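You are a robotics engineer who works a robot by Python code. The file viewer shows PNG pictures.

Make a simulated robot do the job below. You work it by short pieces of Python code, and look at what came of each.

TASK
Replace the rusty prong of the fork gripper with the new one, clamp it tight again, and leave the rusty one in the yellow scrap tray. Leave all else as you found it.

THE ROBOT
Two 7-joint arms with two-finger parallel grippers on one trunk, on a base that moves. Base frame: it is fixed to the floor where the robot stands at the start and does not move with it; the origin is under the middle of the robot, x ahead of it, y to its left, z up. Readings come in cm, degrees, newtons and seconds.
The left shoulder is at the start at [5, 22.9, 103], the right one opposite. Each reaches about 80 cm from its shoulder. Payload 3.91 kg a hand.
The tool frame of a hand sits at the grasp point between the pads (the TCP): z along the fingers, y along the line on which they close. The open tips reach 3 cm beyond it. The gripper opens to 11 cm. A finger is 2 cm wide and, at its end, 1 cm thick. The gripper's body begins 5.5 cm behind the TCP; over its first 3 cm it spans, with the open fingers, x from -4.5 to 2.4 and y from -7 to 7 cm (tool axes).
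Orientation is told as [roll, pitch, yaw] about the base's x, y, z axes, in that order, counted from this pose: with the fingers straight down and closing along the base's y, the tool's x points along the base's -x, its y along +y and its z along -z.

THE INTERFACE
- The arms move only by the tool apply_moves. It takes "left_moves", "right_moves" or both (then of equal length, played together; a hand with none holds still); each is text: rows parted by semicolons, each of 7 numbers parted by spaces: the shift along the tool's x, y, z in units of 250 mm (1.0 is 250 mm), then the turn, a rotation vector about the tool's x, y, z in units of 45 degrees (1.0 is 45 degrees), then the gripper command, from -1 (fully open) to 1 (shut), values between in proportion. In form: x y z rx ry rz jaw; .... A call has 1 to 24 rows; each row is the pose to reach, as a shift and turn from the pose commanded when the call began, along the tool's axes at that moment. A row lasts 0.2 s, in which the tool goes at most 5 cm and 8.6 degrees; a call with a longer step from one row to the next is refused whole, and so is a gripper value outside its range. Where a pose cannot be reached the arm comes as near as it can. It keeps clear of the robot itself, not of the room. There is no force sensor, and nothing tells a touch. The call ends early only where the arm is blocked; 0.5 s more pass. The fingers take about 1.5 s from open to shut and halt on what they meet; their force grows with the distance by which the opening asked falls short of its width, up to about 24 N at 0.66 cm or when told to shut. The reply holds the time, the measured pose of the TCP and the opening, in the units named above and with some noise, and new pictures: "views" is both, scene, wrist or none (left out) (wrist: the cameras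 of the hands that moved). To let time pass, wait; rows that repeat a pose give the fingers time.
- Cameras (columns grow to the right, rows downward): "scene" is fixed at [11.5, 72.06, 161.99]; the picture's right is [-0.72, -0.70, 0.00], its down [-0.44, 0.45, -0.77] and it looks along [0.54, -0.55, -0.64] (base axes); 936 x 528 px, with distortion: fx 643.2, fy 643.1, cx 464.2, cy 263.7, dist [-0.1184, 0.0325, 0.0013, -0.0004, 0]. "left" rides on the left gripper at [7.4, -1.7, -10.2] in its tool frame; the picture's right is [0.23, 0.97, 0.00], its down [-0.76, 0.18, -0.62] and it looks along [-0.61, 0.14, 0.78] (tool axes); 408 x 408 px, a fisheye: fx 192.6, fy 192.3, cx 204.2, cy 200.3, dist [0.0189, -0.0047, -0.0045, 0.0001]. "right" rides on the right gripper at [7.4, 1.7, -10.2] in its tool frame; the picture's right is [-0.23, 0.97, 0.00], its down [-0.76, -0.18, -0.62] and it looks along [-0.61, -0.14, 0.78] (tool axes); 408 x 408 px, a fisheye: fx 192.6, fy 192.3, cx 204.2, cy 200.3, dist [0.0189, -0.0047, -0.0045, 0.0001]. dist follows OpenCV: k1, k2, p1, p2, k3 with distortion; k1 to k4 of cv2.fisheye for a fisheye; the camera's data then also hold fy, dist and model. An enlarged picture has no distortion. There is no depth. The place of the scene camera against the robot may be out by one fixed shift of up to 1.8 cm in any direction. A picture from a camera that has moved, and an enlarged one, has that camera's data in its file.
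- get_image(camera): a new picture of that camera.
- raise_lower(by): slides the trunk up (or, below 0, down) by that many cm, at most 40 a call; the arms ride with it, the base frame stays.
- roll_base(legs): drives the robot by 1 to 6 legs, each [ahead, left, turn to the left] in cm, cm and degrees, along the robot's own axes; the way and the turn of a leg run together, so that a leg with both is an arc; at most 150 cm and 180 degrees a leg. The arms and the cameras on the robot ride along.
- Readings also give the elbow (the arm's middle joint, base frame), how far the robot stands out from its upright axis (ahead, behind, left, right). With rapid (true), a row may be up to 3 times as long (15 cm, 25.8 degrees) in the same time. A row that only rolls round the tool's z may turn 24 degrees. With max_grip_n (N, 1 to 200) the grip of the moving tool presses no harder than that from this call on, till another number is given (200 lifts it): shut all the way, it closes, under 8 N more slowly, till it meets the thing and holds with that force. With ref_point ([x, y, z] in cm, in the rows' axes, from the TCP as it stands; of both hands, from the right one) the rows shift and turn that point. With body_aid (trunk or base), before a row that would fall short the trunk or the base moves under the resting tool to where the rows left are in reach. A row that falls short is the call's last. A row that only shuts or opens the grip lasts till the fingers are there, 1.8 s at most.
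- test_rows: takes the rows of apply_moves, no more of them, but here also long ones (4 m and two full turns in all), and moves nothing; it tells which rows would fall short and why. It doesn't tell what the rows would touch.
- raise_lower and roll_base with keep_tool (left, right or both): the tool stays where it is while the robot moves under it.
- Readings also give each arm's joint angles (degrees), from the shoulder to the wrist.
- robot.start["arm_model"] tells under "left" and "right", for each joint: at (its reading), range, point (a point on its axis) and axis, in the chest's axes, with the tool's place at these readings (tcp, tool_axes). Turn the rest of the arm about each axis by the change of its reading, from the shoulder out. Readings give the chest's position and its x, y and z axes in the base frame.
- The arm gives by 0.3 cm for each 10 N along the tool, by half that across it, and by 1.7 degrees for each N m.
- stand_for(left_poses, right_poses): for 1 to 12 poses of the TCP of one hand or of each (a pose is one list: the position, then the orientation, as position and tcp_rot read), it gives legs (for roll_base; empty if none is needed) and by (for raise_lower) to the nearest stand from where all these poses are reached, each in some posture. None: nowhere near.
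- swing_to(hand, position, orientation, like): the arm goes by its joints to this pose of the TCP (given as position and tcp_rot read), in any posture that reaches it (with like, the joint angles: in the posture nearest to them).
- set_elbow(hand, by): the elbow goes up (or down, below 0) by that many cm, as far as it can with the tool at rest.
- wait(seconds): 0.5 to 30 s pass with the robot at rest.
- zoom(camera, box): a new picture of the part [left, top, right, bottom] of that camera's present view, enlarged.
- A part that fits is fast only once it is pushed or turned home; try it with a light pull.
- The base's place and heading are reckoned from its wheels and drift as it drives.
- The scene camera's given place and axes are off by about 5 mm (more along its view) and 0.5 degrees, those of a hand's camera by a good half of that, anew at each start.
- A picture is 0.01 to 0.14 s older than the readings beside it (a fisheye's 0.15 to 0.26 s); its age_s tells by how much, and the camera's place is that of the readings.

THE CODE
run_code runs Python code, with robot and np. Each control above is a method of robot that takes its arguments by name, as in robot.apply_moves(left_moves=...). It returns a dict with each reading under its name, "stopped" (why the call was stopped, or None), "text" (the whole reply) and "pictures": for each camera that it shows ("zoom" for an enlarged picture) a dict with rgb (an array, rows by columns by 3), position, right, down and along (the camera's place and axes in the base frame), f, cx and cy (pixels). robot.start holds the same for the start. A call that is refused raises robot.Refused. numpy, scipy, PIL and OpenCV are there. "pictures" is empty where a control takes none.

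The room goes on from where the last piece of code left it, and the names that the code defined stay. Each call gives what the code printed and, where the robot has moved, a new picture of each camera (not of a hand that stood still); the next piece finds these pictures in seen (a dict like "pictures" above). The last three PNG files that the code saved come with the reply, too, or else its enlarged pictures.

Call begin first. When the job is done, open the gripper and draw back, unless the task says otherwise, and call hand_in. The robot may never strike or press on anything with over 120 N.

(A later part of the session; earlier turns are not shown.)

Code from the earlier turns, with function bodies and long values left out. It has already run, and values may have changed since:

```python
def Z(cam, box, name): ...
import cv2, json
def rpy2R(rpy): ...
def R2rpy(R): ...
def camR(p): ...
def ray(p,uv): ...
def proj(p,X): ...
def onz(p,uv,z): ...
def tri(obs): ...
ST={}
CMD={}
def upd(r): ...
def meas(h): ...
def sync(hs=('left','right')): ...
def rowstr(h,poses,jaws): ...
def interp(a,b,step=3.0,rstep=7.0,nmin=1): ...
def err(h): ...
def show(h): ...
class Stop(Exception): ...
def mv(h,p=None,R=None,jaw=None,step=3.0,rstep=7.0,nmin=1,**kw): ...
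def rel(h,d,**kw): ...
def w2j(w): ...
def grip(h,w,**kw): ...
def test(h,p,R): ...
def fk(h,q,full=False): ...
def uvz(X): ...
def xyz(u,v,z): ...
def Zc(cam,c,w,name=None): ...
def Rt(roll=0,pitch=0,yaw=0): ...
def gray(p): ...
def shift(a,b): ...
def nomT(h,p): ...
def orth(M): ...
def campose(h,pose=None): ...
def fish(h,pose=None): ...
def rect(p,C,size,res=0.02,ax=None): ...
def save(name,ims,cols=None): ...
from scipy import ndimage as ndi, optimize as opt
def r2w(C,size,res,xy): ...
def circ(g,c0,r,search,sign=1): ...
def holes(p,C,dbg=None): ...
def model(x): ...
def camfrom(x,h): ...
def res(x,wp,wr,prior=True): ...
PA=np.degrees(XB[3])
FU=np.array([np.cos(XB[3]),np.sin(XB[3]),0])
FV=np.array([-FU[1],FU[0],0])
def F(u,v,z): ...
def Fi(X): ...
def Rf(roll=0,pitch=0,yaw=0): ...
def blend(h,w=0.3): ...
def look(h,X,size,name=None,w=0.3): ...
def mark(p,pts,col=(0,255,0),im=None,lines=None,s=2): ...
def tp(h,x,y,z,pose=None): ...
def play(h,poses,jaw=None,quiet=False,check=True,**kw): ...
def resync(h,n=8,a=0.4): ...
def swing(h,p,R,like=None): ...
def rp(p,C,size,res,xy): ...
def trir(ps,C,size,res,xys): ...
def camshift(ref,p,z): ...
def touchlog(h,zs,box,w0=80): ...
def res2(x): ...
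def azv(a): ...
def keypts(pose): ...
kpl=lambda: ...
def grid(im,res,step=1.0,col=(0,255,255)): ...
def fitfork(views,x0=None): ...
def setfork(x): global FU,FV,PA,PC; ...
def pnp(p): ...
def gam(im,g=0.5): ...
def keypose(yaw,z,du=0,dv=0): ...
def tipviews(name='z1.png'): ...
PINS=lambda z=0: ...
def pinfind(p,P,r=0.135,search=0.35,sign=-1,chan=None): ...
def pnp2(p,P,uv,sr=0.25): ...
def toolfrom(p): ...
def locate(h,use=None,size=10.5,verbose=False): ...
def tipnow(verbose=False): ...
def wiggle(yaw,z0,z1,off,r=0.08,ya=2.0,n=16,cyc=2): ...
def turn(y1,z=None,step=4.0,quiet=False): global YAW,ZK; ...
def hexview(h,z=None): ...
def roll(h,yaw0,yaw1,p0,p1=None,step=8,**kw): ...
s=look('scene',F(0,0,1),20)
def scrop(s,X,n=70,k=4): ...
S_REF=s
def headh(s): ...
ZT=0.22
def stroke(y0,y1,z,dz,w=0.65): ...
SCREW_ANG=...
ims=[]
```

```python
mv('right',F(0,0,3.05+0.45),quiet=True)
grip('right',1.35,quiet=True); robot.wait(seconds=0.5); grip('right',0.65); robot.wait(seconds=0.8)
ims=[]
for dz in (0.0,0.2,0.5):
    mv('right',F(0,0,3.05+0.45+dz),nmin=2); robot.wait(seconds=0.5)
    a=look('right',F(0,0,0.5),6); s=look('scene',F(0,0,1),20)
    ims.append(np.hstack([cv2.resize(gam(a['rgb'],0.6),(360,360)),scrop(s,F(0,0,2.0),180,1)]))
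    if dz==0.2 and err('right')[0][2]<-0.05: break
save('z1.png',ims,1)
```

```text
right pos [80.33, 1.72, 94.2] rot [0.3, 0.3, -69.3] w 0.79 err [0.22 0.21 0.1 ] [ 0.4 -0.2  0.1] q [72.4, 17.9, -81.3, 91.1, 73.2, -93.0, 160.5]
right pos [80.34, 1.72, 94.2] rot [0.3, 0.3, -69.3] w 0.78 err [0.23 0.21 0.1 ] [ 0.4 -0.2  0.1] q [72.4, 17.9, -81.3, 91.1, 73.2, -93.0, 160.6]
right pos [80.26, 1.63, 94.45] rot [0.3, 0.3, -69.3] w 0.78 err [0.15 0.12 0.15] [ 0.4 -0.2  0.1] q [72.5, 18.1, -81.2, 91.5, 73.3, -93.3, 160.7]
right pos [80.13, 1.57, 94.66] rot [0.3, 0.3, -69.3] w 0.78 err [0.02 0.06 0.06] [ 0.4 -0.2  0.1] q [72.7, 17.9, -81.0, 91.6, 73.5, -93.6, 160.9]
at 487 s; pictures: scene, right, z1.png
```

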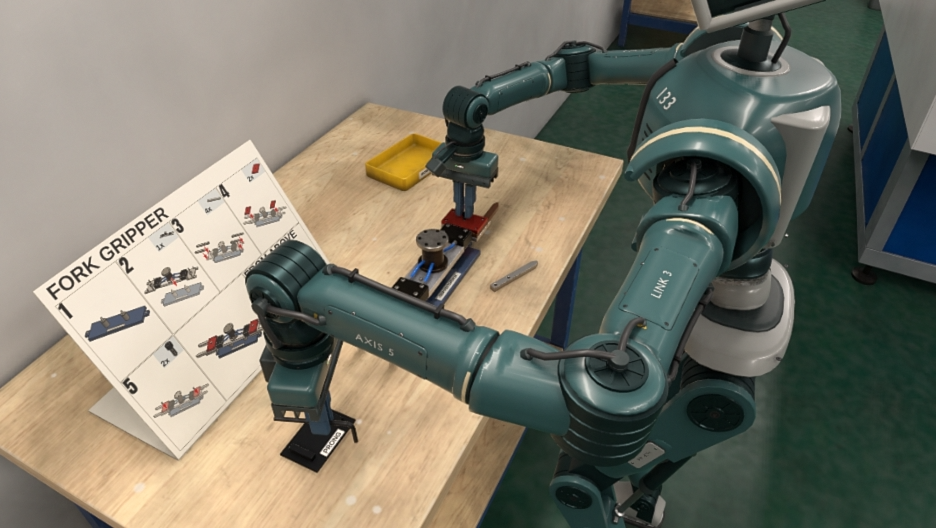

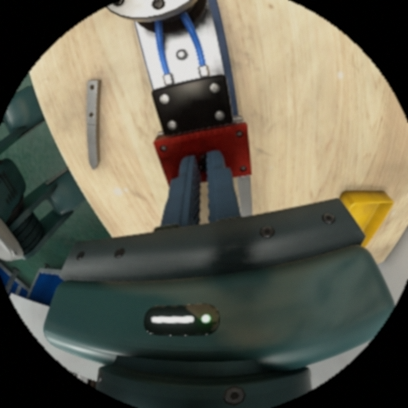

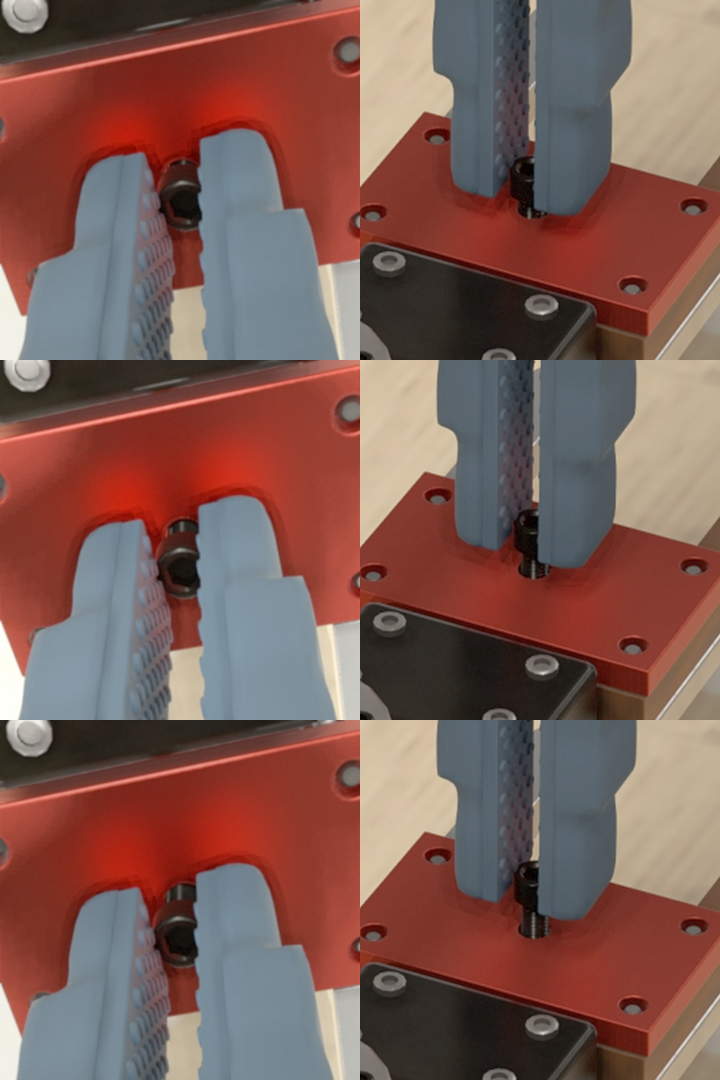

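```python
mv('right',F(0,0,3.05+0.48),nmin=3); grip('right',2.2); robot.wait(seconds=0.5)
mv('right',F(0,0,7),Rf(0,0,-90),jaw=w2j(9.0))
BV=[]
for (du,dv,z,ya) in [(0,0,7,-90),(0,3,6,-20),(0,2,6,50),(0,0,6,-90)]:
    mv('right',F(du,dv,z),Rf(0,0,ya),quiet=True); robot.wait(seconds=0.5)
    p=look('right',F(0,2,0),11.5,w=0); uv,sc=pinfind(p,PINS(),r=0.17); ok=(sc[:,0]>0.7)&(abs(sc[:,1]-0.175)<0.03); print(ok,pnp2(p,PINS()[ok],uv[ok]),Fi(toolfrom(p)[0])); BV.append(p)
save('z1.png',[grid(rect(p,F(0,2,0.1),10,0.02,(-FV,-FU)),0.02) for p in BV],2)
```

```text
right pos [80.19, 1.57, 94.13] rot [0.2, 0.3, -69.3] w 0.78 err [ 0.08  0.06 -0.  ] [ 0.4 -0.1  0.1] q [72.3, 17.9, -81.2, 91.1, 73.2, -93.2, 160.5]
right pos [80.2, 1.58, 94.13] rot [0.2, 0.3, -69.3] w 2.2 err [ 0.09  0.07 -0.  ] [ 0.4 -0.1  0.1] q [72.3, 17.9, -81.2, 91.1, 73.1, -93.2, 160.5]
right pos [80.17, 1.62, 97.79] rot [0.2, 0.1, -71.4] w 7.38 err [0.06 0.11 0.19] [ 0.2 -0.2 -0. ] q [75.7, 18.0, -79.5, 92.5, 76.5, -96.2, 163.7]
[ True  True  True  True] 0.0035261799453784634 [0.051 0.032 7.079]
[ True  True  True  True] 0.0016900527226346234 [-0.019  3.039  6.043]
[ True  True  True  True] 0.006791450860785711 [-0.033  2.003  6.104]
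[ True False  True  True] 0.0034454219839973 [-0.042 -0.011  5.981]
at 502 s; pictures: scene, right, z1.png
```

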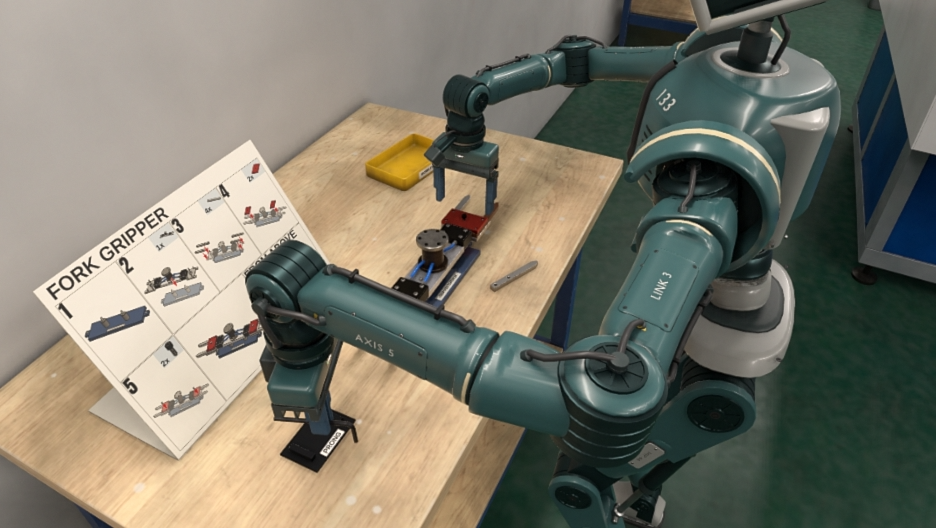

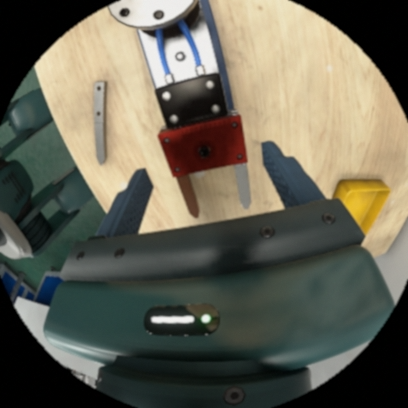

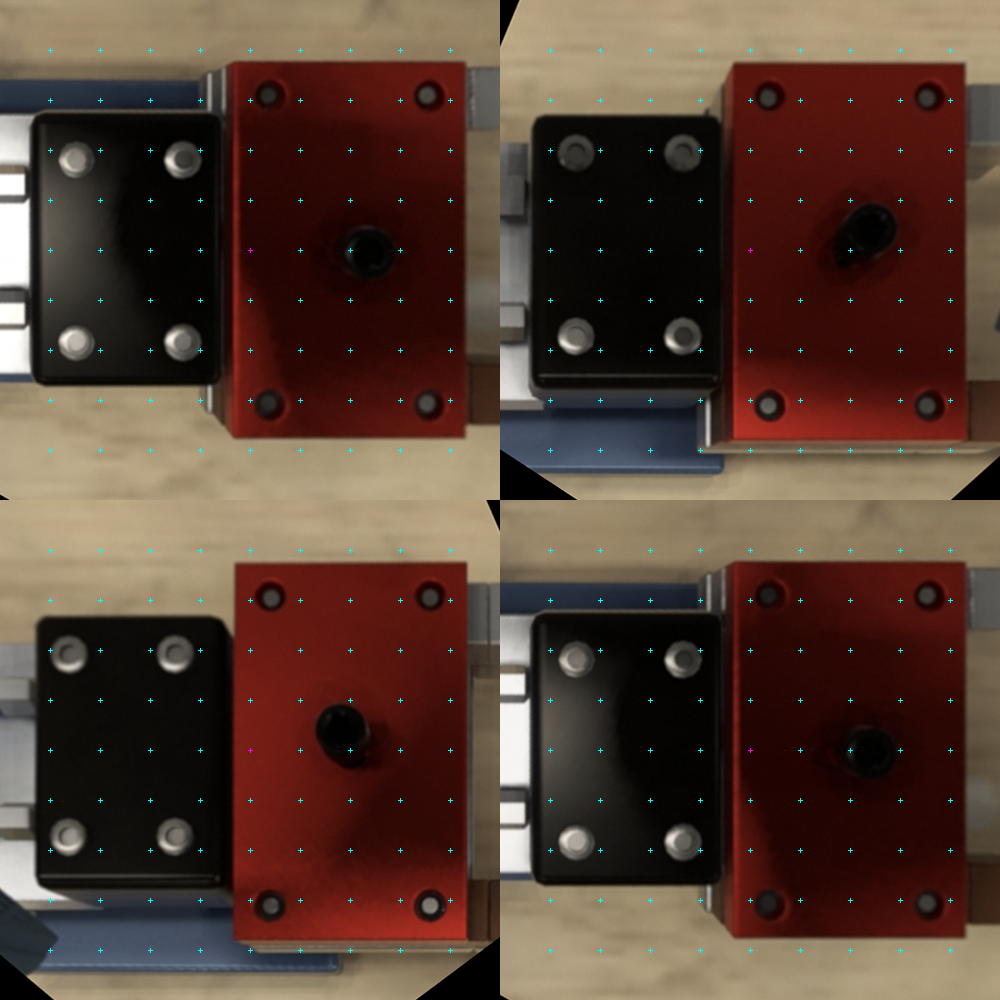

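```python
BLK=np.array([[a*1.79,v,0.4] for a in(-1,1) for v in(3.35,5.43)])
obs=[pinfind(p,np.array([F(*x) for x in BLK]),r=0.37,search=0.2) for p in BV]
for o in obs: print(o[1].T.round(2).tolist())
for i in range(4):
    X,e=tri([(p,o[0][i]) for p,o in zip(BV,obs)]); BLK[i]=Fi(X); print(BLK[i],e)
def locb(h,verbose=False,C=(0,3,0),size=11):
    p=look(h,F(*C),size,w=0); P=np.array([F(*x) for x in BLK]); uv,sc=pinfind(p,P,r=0.37,search=0.3)
    ok=(sc[:,0]>0.55)&(abs(sc[:,1]-0.375)<0.04)
    if ok.sum()<3: raise Stop('block not seen '+str(sc))
    e=pnp2(p,P[ok],uv[ok],sr=0.2)
    if verbose or e>0.03: print(sc.T,ok,e)
    pos,R=toolfrom(p); return Fi(pos),R2rpy(R)-[0,0,PA],p
print(locb('right',True)[:2])
mv('right',F(0,0,3.05+0.5),step=1); robot.wait(seconds=0.5); print(locb('right')[:2])
mv('right',F(0,0,3.05-0.42),step=0.5); robot.wait(seconds=0.5); r=locb('right'); print(r[:2])
s=look('scene',F(0,0,1),20); save('z1.png',[r[2],s])
```

```text
[[1.24, 0.92, 1.29, 0.82], [0.37, 0.35, 0.38, 0.35]]
[[1.28, 1.24, 1.07, 1.05], [0.37, 0.37, 0.37, 0.37]]
[[1.08, 1.07, 1.13, 1.09], [0.37, 0.36, 0.37, 0.37]]
[[1.24, 0.93, 1.28, 0.9], [0.37, 0.35, 0.37, 0.35]]
[-1.796  3.399  0.382] [0.004, 0.005, 0.005, 0.007]
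[-1.804  5.495  0.398] [0.005, 0.008, 0.003, 0.006]
[1.799 3.4   0.381] [0.0, 0.005, 0.009, 0.005]
[1.806 5.491 0.366] [0.006, 0.014, 0.015, 0.011]
[[1.236 0.933 1.264 0.904]
 [0.374 0.347 0.374 0.356]] [ True  True  True  True] 0.006257310462798625
(array([-0.034, -0.003,  5.99 ]), array([  0.033,  -0.018, -90.136]))
right pos [80.17, 1.58, 94.28] rot [0.3, 0.4, -71.3] w 8.96 err [0.06 0.07 0.13] [ 0.5 -0.2  0.1] q [72.8, 18.1, -81.4, 91.5, 73.5, -93.0, 162.7]
(array([0.029, 0.025, 3.588]), array([  0.024,  -0.009, -90.037]))
right pos [80.26, 1.68, 93.44] rot [0.4, 0.3, -71.1] w 8.96 err [0.15 0.17 0.21] [ 0.4 -0.3  0.3] q [72.0, 18.0, -81.9, 91.0, 72.7, -92.3, 162.5]
(array([0.012, 0.034, 2.717]), array([  0.033,  -0.006, -90.051]))
at 505 s; pictures: scene, right, z1.png
```

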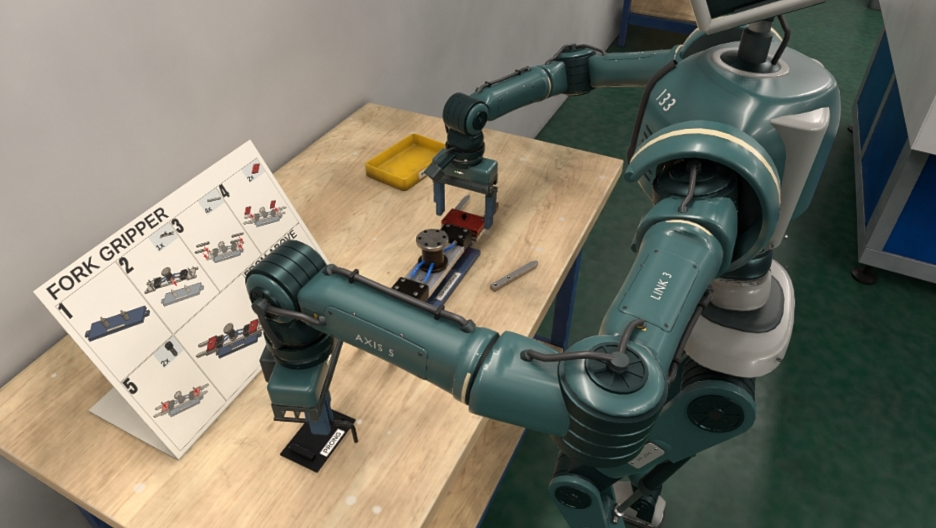

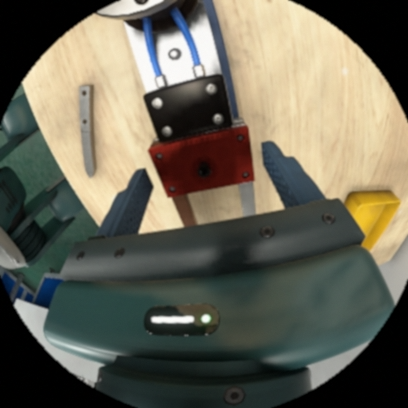

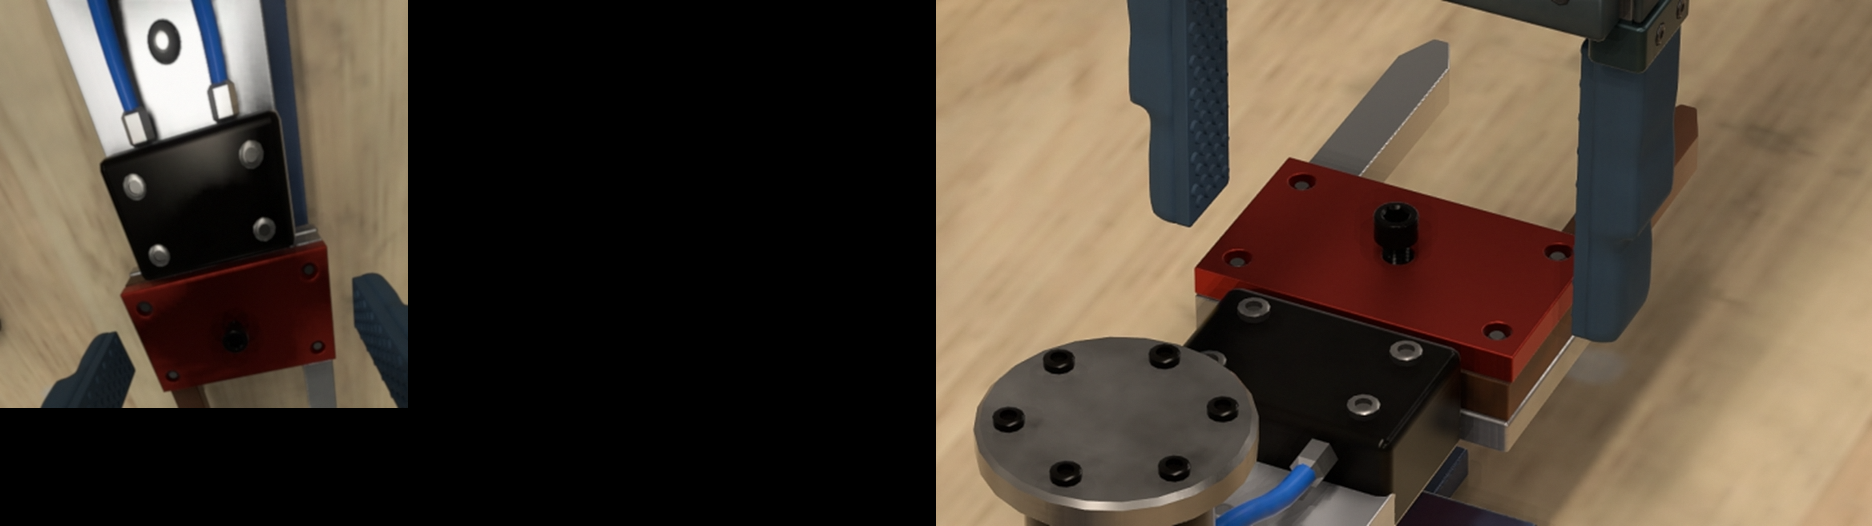

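```python
mv('right',F(0,0,3.05-0.56)); grip('right',7.8); robot.wait(seconds=0.5); r=locb('right'); print(r[:2])
s=look('scene',F(-2,0,1),20); save('z1.png',[scrop(s,F(-3.7,0,0.8),130,3),scrop(s,F(3.7,0,0.8),130,3)])
```

```text
right pos [80.34, 1.46, 93.11] rot [0.3, 0.1, -71.2] w 8.96 err [ 0.23 -0.05  0.02] [ 0.2 -0.3  0.2] q [71.8, 18.0, -82.0, 90.9, 72.5, -92.1, 162.4]
right pos [80.34, 1.47, 93.1] rot [0.3, 0.1, -71.2] w 7.75 err [ 0.23 -0.04  0.01] [ 0.2 -0.3  0.2] q [71.8, 18.0, -82.0, 90.9, 72.5, -92.1, 162.4]
(array([0.016, 0.023, 2.509]), array([  0.026,  -0.017, -90.058]))
at 506 s; pictures: scene, right, z1.png
```

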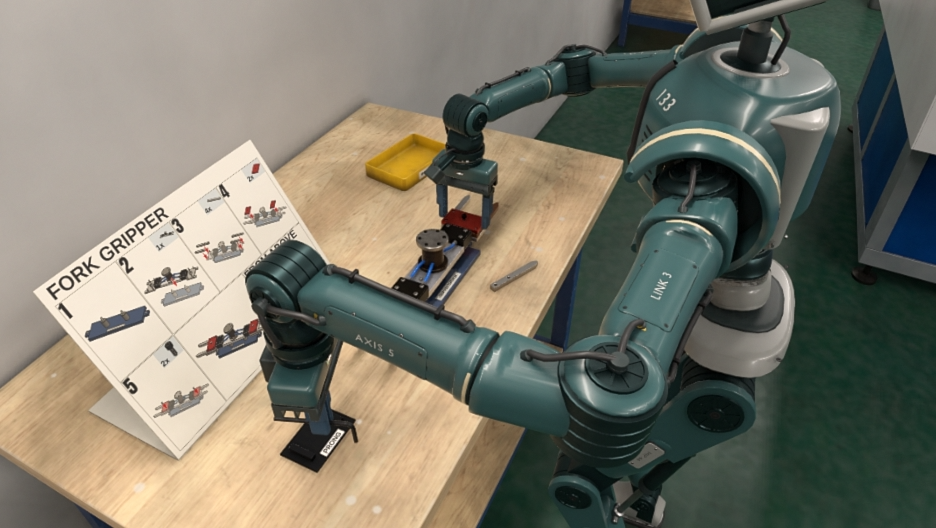

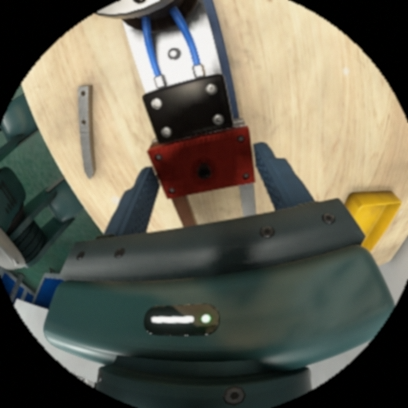

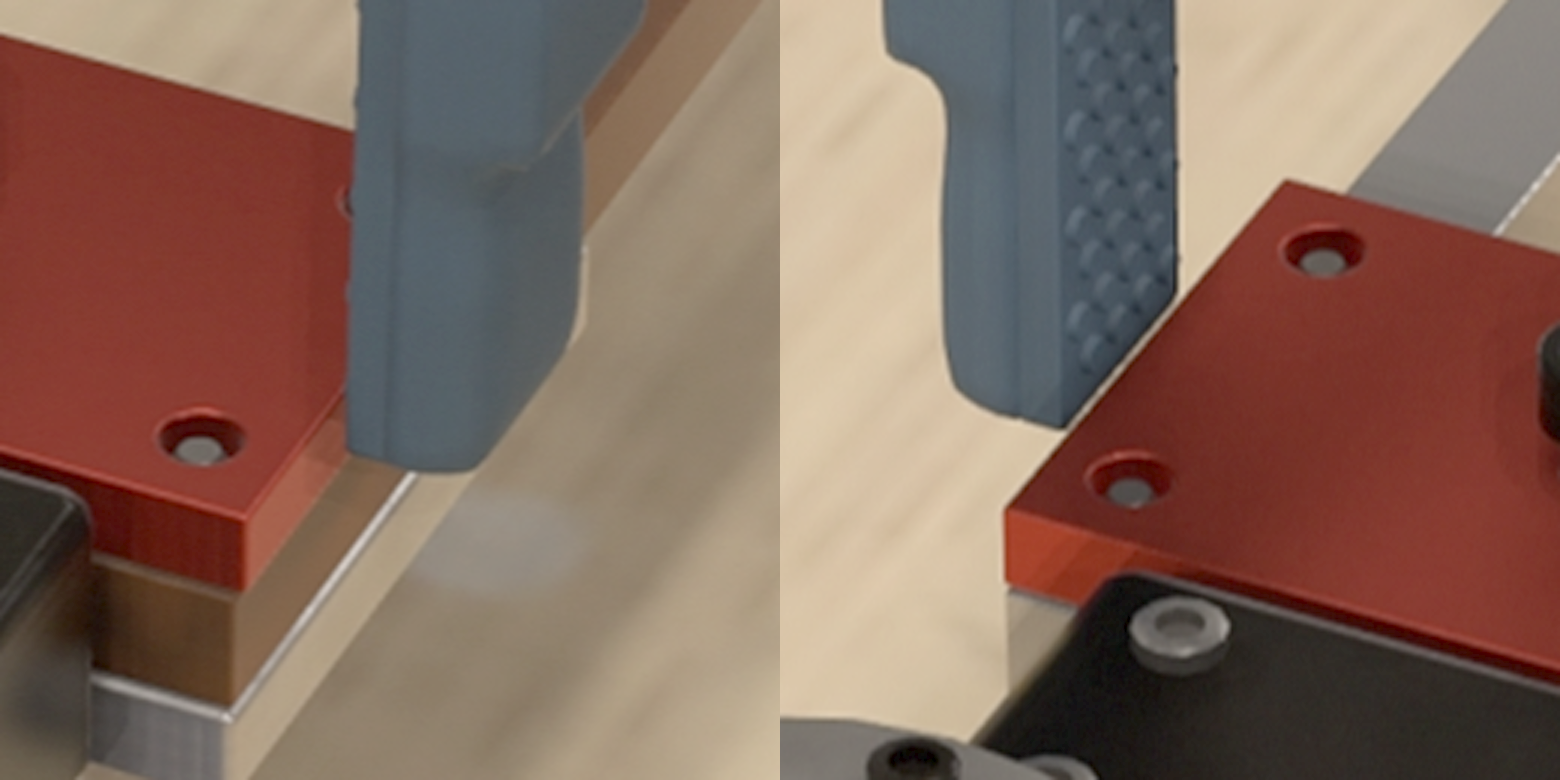

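```python
grip('right',7.05); upd(robot.wait(seconds=0.8)); r=locb('right'); print(r[:2],ST['right_gripper_width'])
PLATE_SEAT=r; PLATE_IMG=look('right',tp('right',0,0,2.5,CMD['right']),10,w=0)
ims=[]
for z in (0.3,0.7,1.2):
    mv('right',F(0,0,3.05-0.56+z),step=0.15); robot.wait(seconds=0.5); r=locb('right'); print(r[:2])
    s=look('scene',F(0,0,1),20); ims.append(scrop(s,F(0,0,0.8),260,1))
    if r[0][2]<PLATE_SEAT[0][2]+z-0.25: break
save('z1.png',ims)
```

```text
right pos [80.34, 1.46, 93.11] rot [0.3, 0.1, -71.2] w 7.58 err [ 0.23 -0.05  0.02] [ 0.2 -0.3  0.2] q [71.8, 18.0, -82.0, 90.9, 72.5, -92.1, 162.4]
(array([0.016, 0.021, 2.515]), array([  0.029,  -0.015, -90.066])) 7.58
right pos [80.21, 1.51, 93.5] rot [0.3, 0.1, -71.2] w 7.58 err [ 0.1  -0.    0.11] [ 0.2 -0.3  0.2] q [72.0, 18.0, -81.8, 91.1, 72.7, -92.4, 162.5]
(array([0.013, 0.024, 2.797]), array([  0.028,  -0.012, -90.072]))
right pos [80.19, 1.62, 93.77] rot [0.3, 0.2, -71.2] w 7.58 err [ 0.08  0.11 -0.02] [ 0.3 -0.2  0.2] q [72.3, 18.0, -81.5, 91.3, 73.0, -92.8, 162.6]
(array([0.021, 0.044, 3.199]), array([  0.036,  -0.014, -90.061]))
right pos [80.3, 1.66, 94.19] rot [0.3, 0.1, -71.2] w 7.58 err [ 0.19  0.15 -0.1 ] [ 0.2 -0.3  0.2] q [72.6, 18.0, -81.2, 91.5, 73.3, -93.3, 162.7]
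(array([0.014, 0.05 , 3.618]), array([  0.041,  -0.018, -90.063]))
at 512 s; pictures: scene, right, z1.png
```

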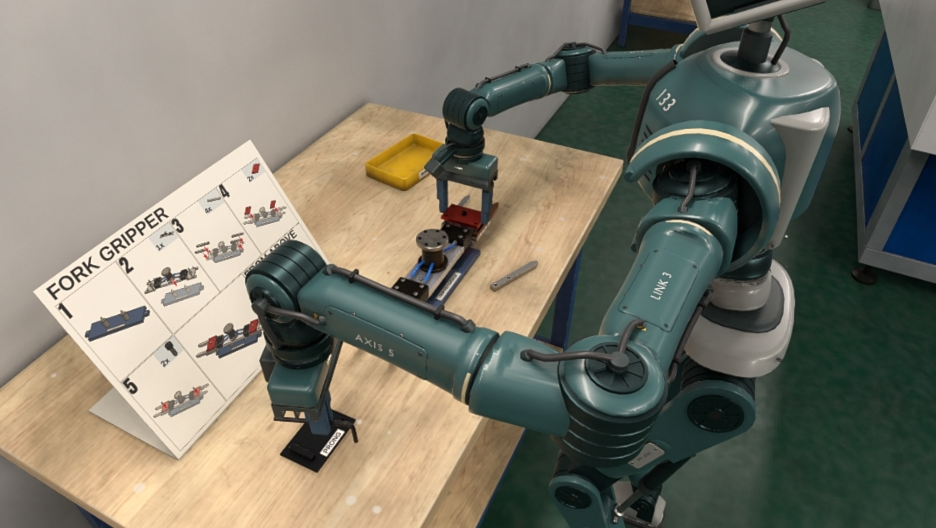

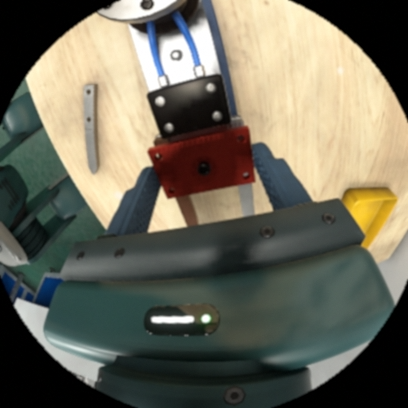

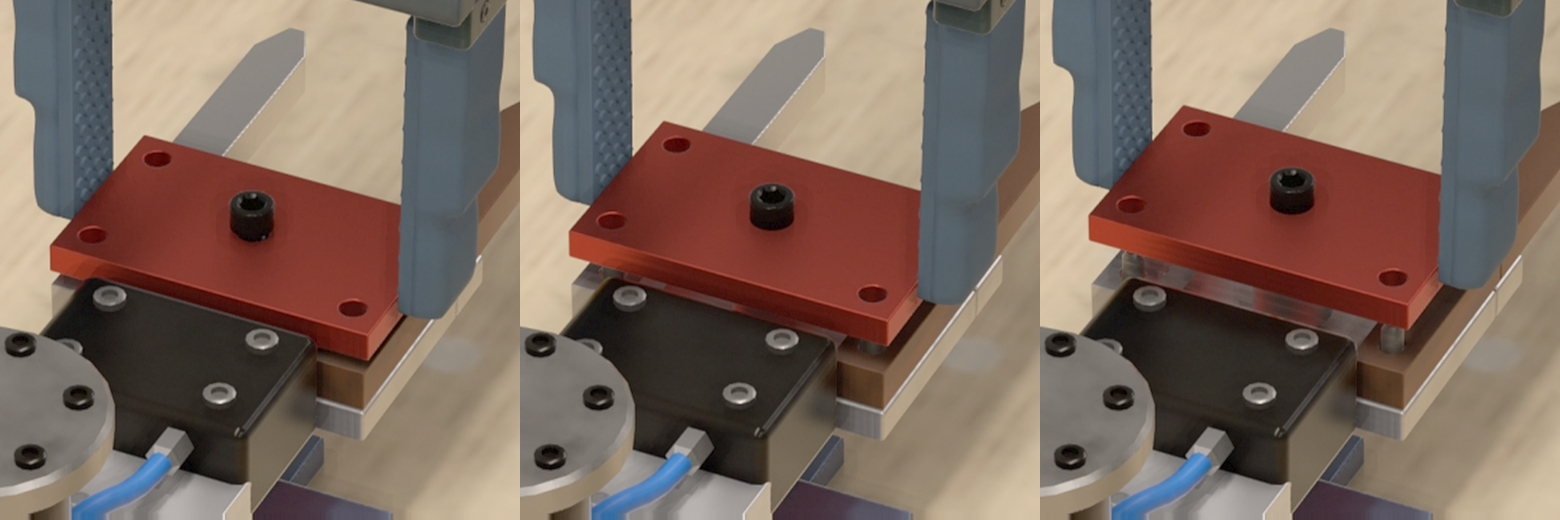

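```python
mv('right',F(0,0,7),step=1)
PD=xyz(70,-44,0)
mv('right',PD+[0,0,97],step=2)
mv('right',PD+[0,0,88.8],step=1.5); robot.wait(seconds=0.5)
s=look('scene',PD+[0,0,86.5],20); s2=look('scene',F(0,0,0),20)
save('z1.png',[scrop(s,PD+[0,0,86.5],260,1.3),scrop(s2,F(0,0,0.5),260,1.3)])
```

```text
right pos [80.1, 1.56, 97.87] rot [0.2, 0.3, -71.1] w 7.58 err [-0.01  0.05  0.27] [ 0.3 -0.1  0.3] q [75.6, 18.0, -79.5, 92.7, 76.3, -96.1, 163.7]
right pos [80.63, -18.6, 96.97] rot [0.2, 0.3, -71.1] w 7.58 err [ 0.12  0.21 -0.03] [ 0.3 -0.1  0.3] q [69.8, 56.0, -75.8, 120.2, 78.9, -92.9, 153.5]
right pos [80.68, -18.84, 88.69] rot [0.2, 0.1, -71.2] w 7.58 err [ 0.17 -0.03 -0.11] [ 0.2 -0.2  0.2] q [61.3, 54.5, -81.5, 115.0, 68.5, -83.1, 151.5]
at 518 s; pictures: scene, right, z1.png
```

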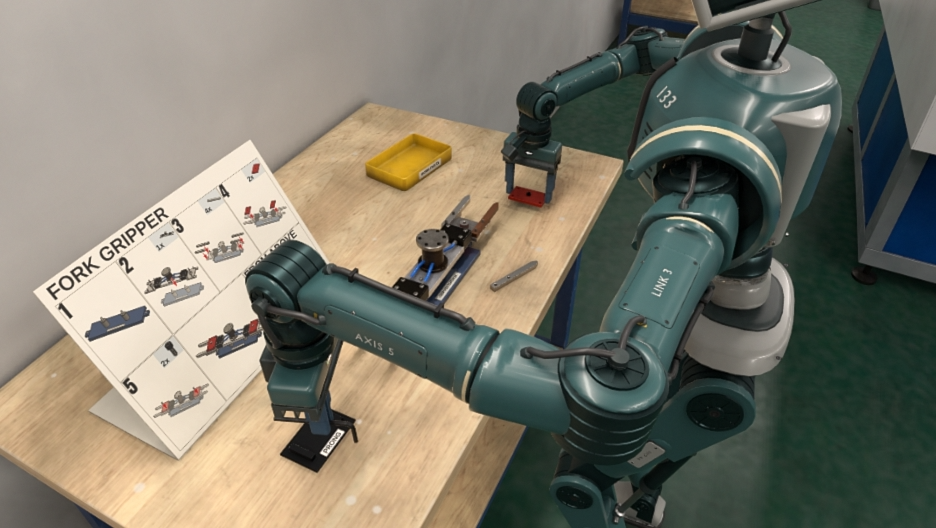

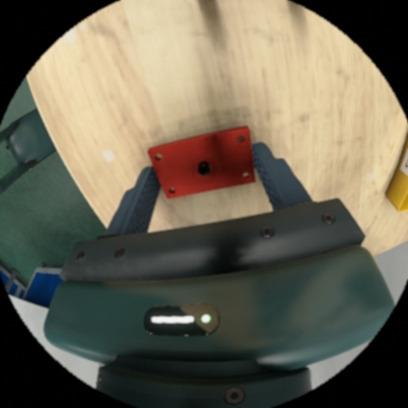

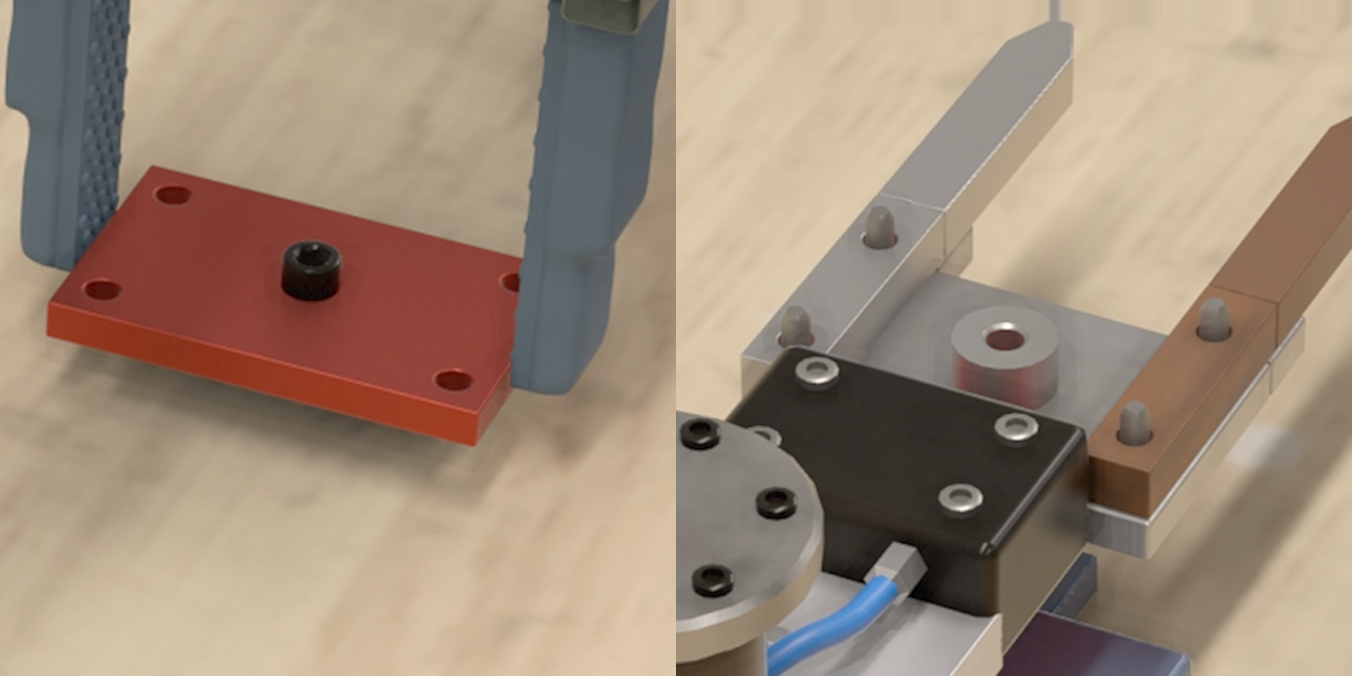

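```python
ims=[]
for z in (87.9,87.5,87.15):
    mv('right',PD+[0,0,z],step=0.15); robot.wait(seconds=0.5)
    s=look('scene',PD+[0,0,86],20); ims.append(scrop(s,PD+[0,0,86],260,1))
    if err('right')[0][2]>0.35: break
save('z1.png',ims)
```

```text
right pos [80.72, -18.82, 87.86] rot [0.1, 0.1, -71.2] w 7.58 err [ 0.21 -0.01 -0.04] [ 0.1 -0.1  0.2] q [60.4, 54.3, -81.9, 114.4, 67.6, -82.2, 151.4]
right pos [80.68, -18.71, 87.57] rot [0.2, 0.1, -71.2] w 7.58 err [0.17 0.1  0.07] [ 0.2 -0.2  0.2] q [60.0, 54.0, -82.0, 113.9, 67.2, -81.8, 151.3]
right pos [80.79, -18.76, 87.37] rot [0.3, 0.2, -71.0] w 7.58 err [0.28 0.05 0.22] [ 0.3 -0.2  0.4] q [59.8, 53.9, -82.1, 113.6, 67.0, -81.6, 151.1]
at 523 s; pictures: scene, right, z1.png
```

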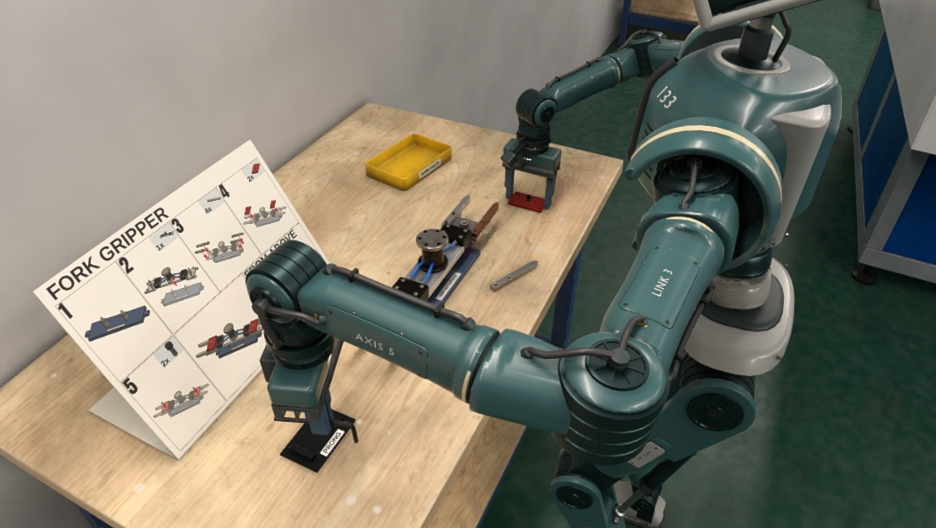

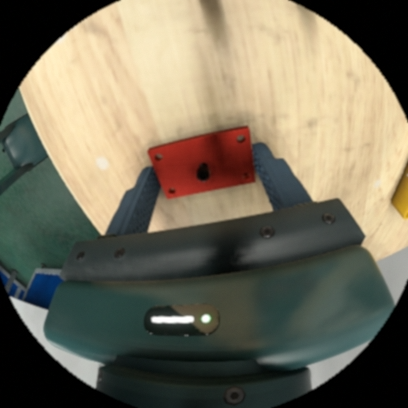

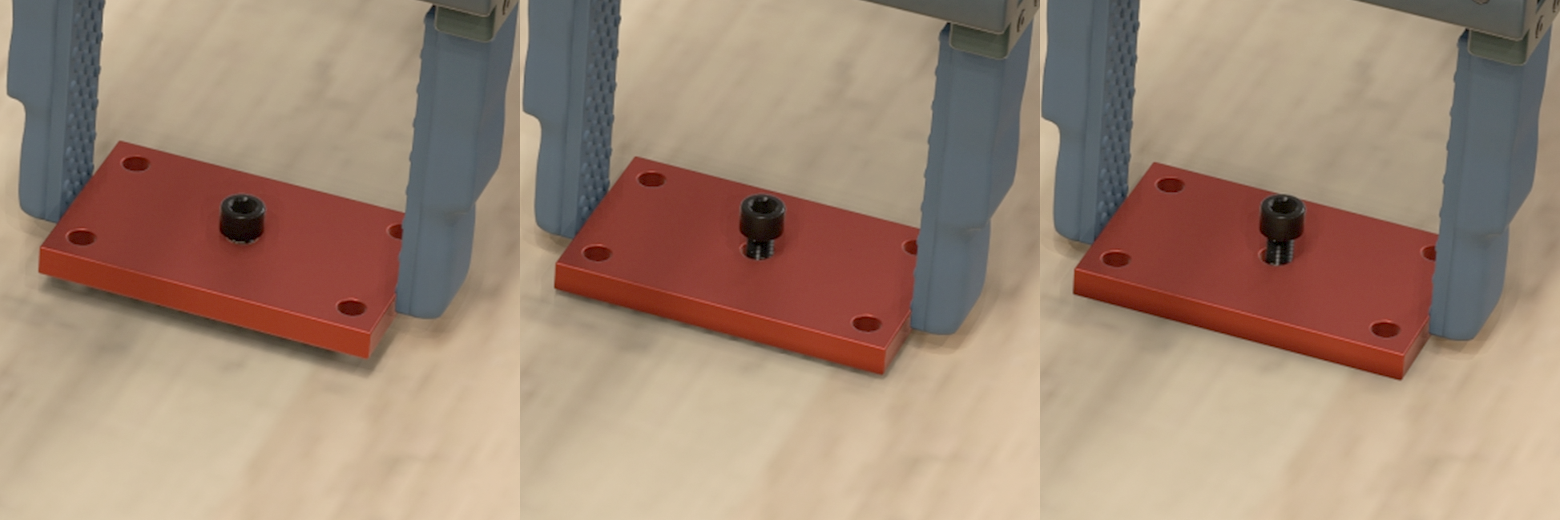

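```python
mv('right',PD+[0,0,87.25]); PLATE_DOWN=(CMD['right'][0].copy(),CMD['right'][1].copy())
grip('right',9.0); robot.wait(seconds=0.7)
PLATE_DOWN_IMG=look('right',tp('right',0,0,2.5,CMD['right']),10,w=0)
mv('right',PD+[0,0,98],step=2)
GV=-3.6; GZ=3.0-1.33
mv('right',F(-3.1,GV,6.5),jaw=w2j(2.4)); robot.wait(seconds=0.8); r=locb('right',True,C=(-1,2,0),size=12); print(r[:2]); BARE=r[2]
mv('right',F(-3.1,GV,GZ+1.3),step=1); robot.wait(seconds=0.5); r=locb('right',C=(-1,2,0),size=12); print(r[:2])
mv('right',F(-3.1,GV,GZ),step=0.5); robot.wait(seconds=0.5); r=locb('right',C=(-1,2,0),size=12); print(r[:2])
a=look('right',F(-3.1,-1,-0.6),9,w=0)
s=look('scene',F(-3,-2,0),20); save('z1.png',[cv2.resize(a['rgb'],(624,624)),scrop(s,F(-3,-2,0),240,1.3)])
```

```text
right pos [80.78, -18.71, 87.37] rot [0.3, 0.2, -71.2] w 7.58 err [0.27 0.1  0.12] [ 0.3 -0.2  0.2] q [59.8, 53.8, -82.1, 113.7, 67.0, -81.7, 151.2]
right pos [80.69, -18.7, 87.26] rot [0.3, 0.1, -71.2] w 8.98 err [0.18 0.11 0.01] [ 0.2 -0.3  0.2] q [59.7, 53.8, -82.1, 113.7, 66.8, -81.6, 151.3]
right pos [80.48, -18.65, 98.05] rot [0.3, 0.1, -71.2] w 8.98 err [-0.03  0.16  0.05] [ 0.2 -0.3  0.2] q [70.6, 56.2, -75.3, 120.6, 79.9, -93.8, 153.7]
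right pos [78.37, -2.74, 97.34] rot [0.3, 0.1, -71.1] w 2.39 err [0.05 0.15 0.24] [ 0.2 -0.3  0.3] q [73.8, 25.9, -79.0, 104.0, 76.6, -96.9, 166.9]
Traceback (most recent call last):
  File "code71", line 7, in <module>
    mv('right',F(-3.1,GV,6.5),jaw=w2j(2.4)); robot.wait(seconds=0.8); r=locb('right',True,C=(-1,2,0),size=12); print(r[:2]); BARE=r[2]
                                                                        ~~~~^^^^^^^^^^^^^^^^^^^^^^^^^^^^^^^^^
  File "code66", line 10, in locb
    if ok.sum()<3: raise Stop('block not seen '+str(sc))
                   ^^^^^^^^^^^^^^^^^^^^^^^^^^^^^^^^^^^^^
Stop: block not seen [[0.754 0.276]
 [0.734 0.265]
 [1.083 0.367]
 [1.072 0.357]]
at 529 s; pictures: scene, right, 987_zoom.png, 993_zoom.png
```

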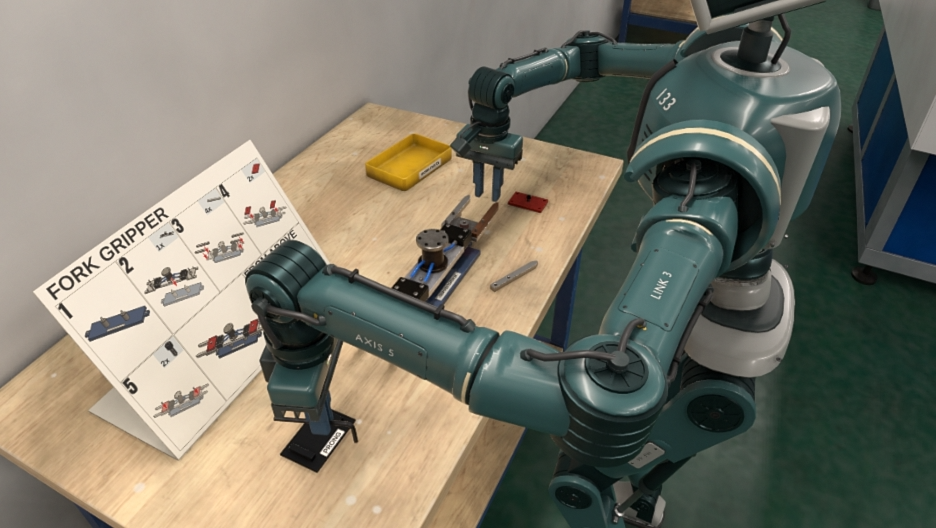

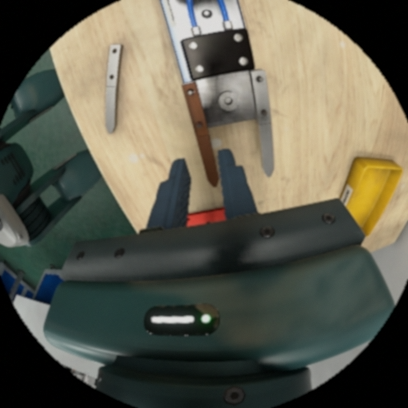

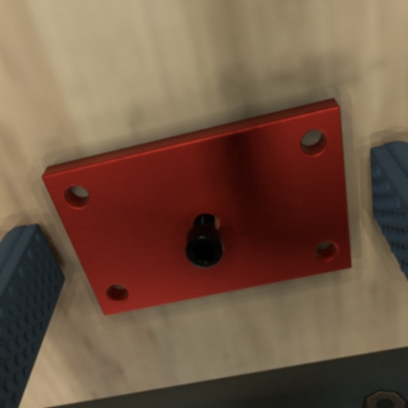

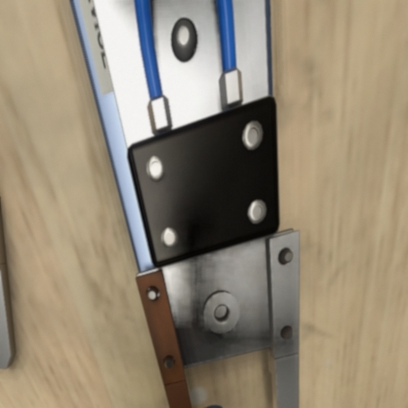

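```python
def locb(h,verbose=False,C=(0,3,0),size=11):
    p=look(h,F(*C),size,w=0); P=np.array([F(*x) for x in BLK]); uv,sc=pinfind(p,P,r=0.34,search=0.3)
    ok=(sc[:,0]>0.5)&(abs(sc[:,1]-0.32)<0.09)
    if ok.sum()<3: raise Stop('block not seen '+str(sc))
    e=pnp2(p,P[ok],uv[ok],sr=0.2)
    if verbose or e>0.03: print(sc.T,ok,e)
    pos,R=toolfrom(p); return Fi(pos),R2rpy(R)-[0,0,PA],p
CB=dict(C=(-1,2.3,0),size=10)
r=locb('right',True,**CB); print(r[:2]); BARE=r[2]
mv('right',F(-3.1,GV,GZ+1.3),step=1); robot.wait(seconds=0.5); r=locb('right',**CB); print(r[:2])
mv('right',F(-3.1,GV,GZ),step=0.5); robot.wait(seconds=0.5); r=locb('right',**CB); print(r[:2])
a=look('right',F(-3.1,-1,-0.6),9,w=0)
s=look('scene',F(-3,-2,0),20); save('z1.png',[cv2.resize(a['rgb'],(624,624)),scrop(s,F(-3,-2,0),240,1.3)])
```

```text
[[0.767 0.77  1.132 1.117]
 [0.268 0.262 0.36  0.353]] [ True  True  True  True] 0.036226372942311735
(array([-3.077, -3.598,  6.75 ]), array([ -0.076,   0.041, -89.714]))
right pos [78.45, -2.85, 93.72] rot [0.3, 0.2, -71.1] w 2.39 err [0.13 0.04 0.15] [ 0.3 -0.2  0.3] q [70.9, 26.2, -82.2, 102.7, 73.0, -92.6, 165.9]
[[0.793 0.762 1.162 1.166]
 [0.295 0.265 0.364 0.356]] [ True  True  True  True] 0.03257251683803209
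(array([-3.118, -3.669,  3.143]), array([ -0.019,  -0.043, -89.873]))
right pos [78.58, -2.88, 92.46] rot [0.3, 0.2, -71.1] w 2.39 err [0.26 0.01 0.19] [ 0.3 -0.2  0.3] q [69.7, 25.9, -82.9, 101.7, 71.6, -91.4, 165.3]
[[0.788 0.757 1.168 1.176]
 [0.294 0.267 0.367 0.358]] [ True  True  True  True] 0.03540332198729501
(array([-3.029, -3.583,  1.841]), array([ -0.058,  -0.062, -89.891]))
at 532 s; pictures: scene, right, z1.png
```

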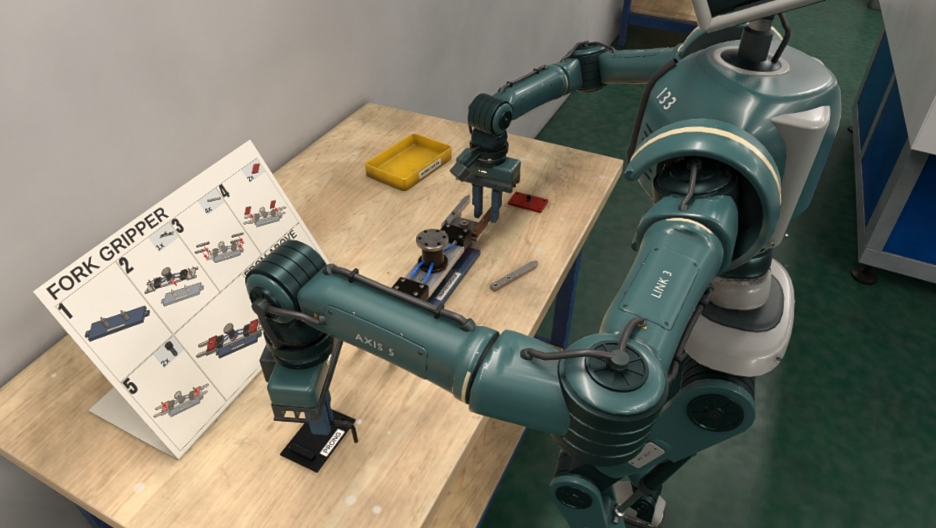

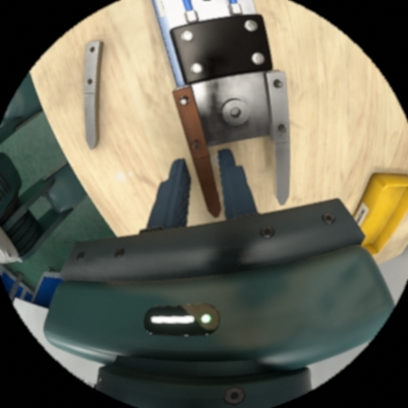

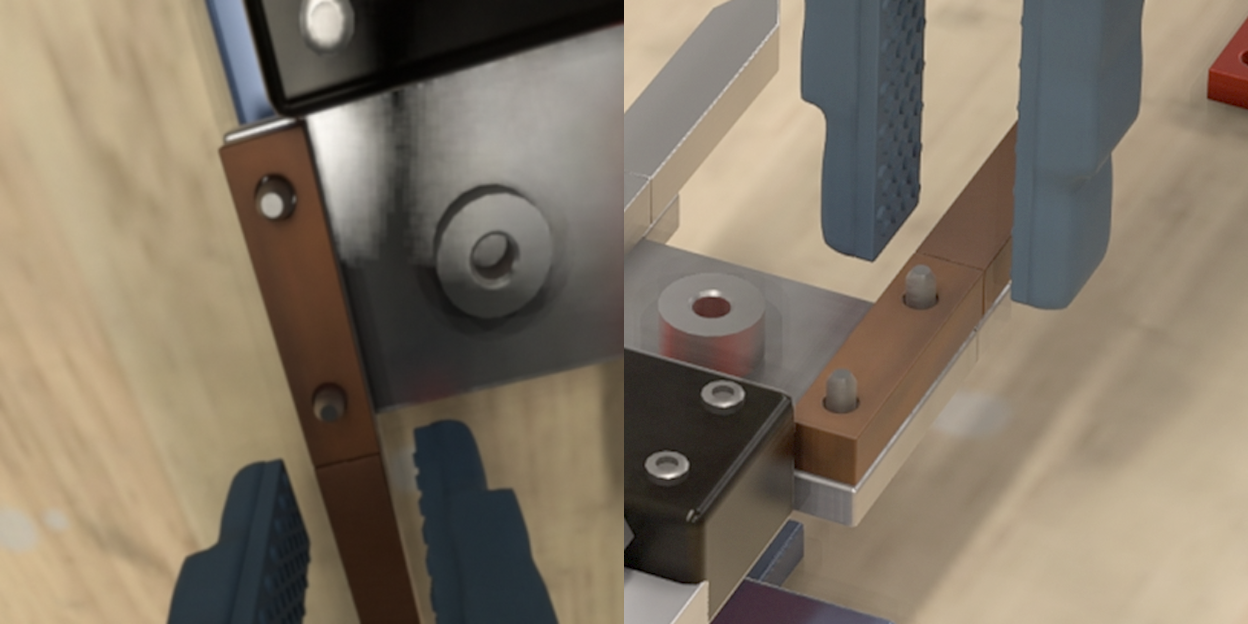

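```python
grip('right',1.7,quiet=True); robot.wait(seconds=0.5); grip('right',0.85); upd(robot.wait(seconds=0.8)); r=locb('right',**CB); print(r[:2],ST['right_gripper_width'])
PRONG_SEAT=r; PRONG_IMG=look('right',tp('right',3,0,2.4,CMD['right']),8,w=0)
ims=[]
for z in (0.4,1.0,1.6,2.4):
    mv('right',F(-3.1,GV,GZ+z),step=0.15); robot.wait(seconds=0.5); r=locb('right',**CB); print(r[:2])
    s=look('scene',F(-3,-2,0),20); ims.append(scrop(s,F(-3,-2,0.5),200,1))
    if r[0][2]<PRONG_SEAT[0][2]+z-0.25: break
save('z1.png',ims,2)
```

```text
right pos [78.56, -2.87, 92.48] rot [0.3, 0.2, -71.1] w 1.28 err [0.24 0.02 0.21] [ 0.3 -0.2  0.3] q [69.7, 25.9, -82.9, 101.7, 71.6, -91.5, 165.4]
[[0.802 0.756 1.171 1.181]
 [0.295 0.267 0.367 0.357]] [ True  True  True  True] 0.036464348482530835
(array([-3.043, -3.573,  1.85 ]), array([ -0.057,  -0.053, -89.876])) 1.28
right pos [78.55, -2.8, 92.74] rot [0.3, 0.2, -71.1] w 1.28 err [0.23 0.09 0.07] [ 0.3 -0.2  0.3] q [70.0, 25.9, -82.6, 101.9, 71.9, -91.8, 165.5]
[[0.792 0.757 1.169 1.175]
 [0.29  0.267 0.368 0.359]] [ True  True  True  True] 0.03879472274392088
(array([-3.029, -3.581,  2.182]), array([ -0.079,  -0.031, -89.804]))
right pos [78.51, -2.75, 93.43] rot [0.3, 0.2, -71.1] w 1.28 err [0.19 0.14 0.16] [ 0.3 -0.2  0.3] q [70.5, 25.9, -82.1, 102.2, 72.5, -92.5, 165.7]
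[[0.773 0.764 1.164 1.165]
 [0.286 0.265 0.366 0.356]] [ True  True  True  True] 0.0394559448809848
(array([-3.026, -3.572,  2.833]), array([ -0.098,  -0.029, -89.808]))
right pos [78.58, -2.81, 93.99] rot [0.3, 0.2, -71.1] w 1.28 err [0.26 0.08 0.12] [ 0.3 -0.2  0.3] q [70.9, 26.0, -81.7, 102.5, 73.1, -93.1, 165.7]
[[0.778 0.767 1.154 1.151]
 [0.28  0.266 0.366 0.357]] [ True  True  True  True] 0.04099454030439032
(array([-3.009, -3.62 ,  3.382]), array([ -0.131,   0.006, -89.84 ]))
right pos [78.51, -2.82, 94.71] rot [0.3, 0.2, -71.1] w 1.28 err [0.19 0.07 0.04] [ 0.3 -0.2  0.3] q [71.5, 26.1, -81.0, 103.1, 73.8, -94.0, 166.0]
[[0.774 0.766 1.154 1.151]
 [0.283 0.264 0.365 0.356]] [ True  True  True  True] 0.03491622231617901
(array([-3.061, -3.66 ,  4.181]), array([ -0.059,  -0.014, -89.828]))
at 541 s; pictures: scene, right, z1.png
```

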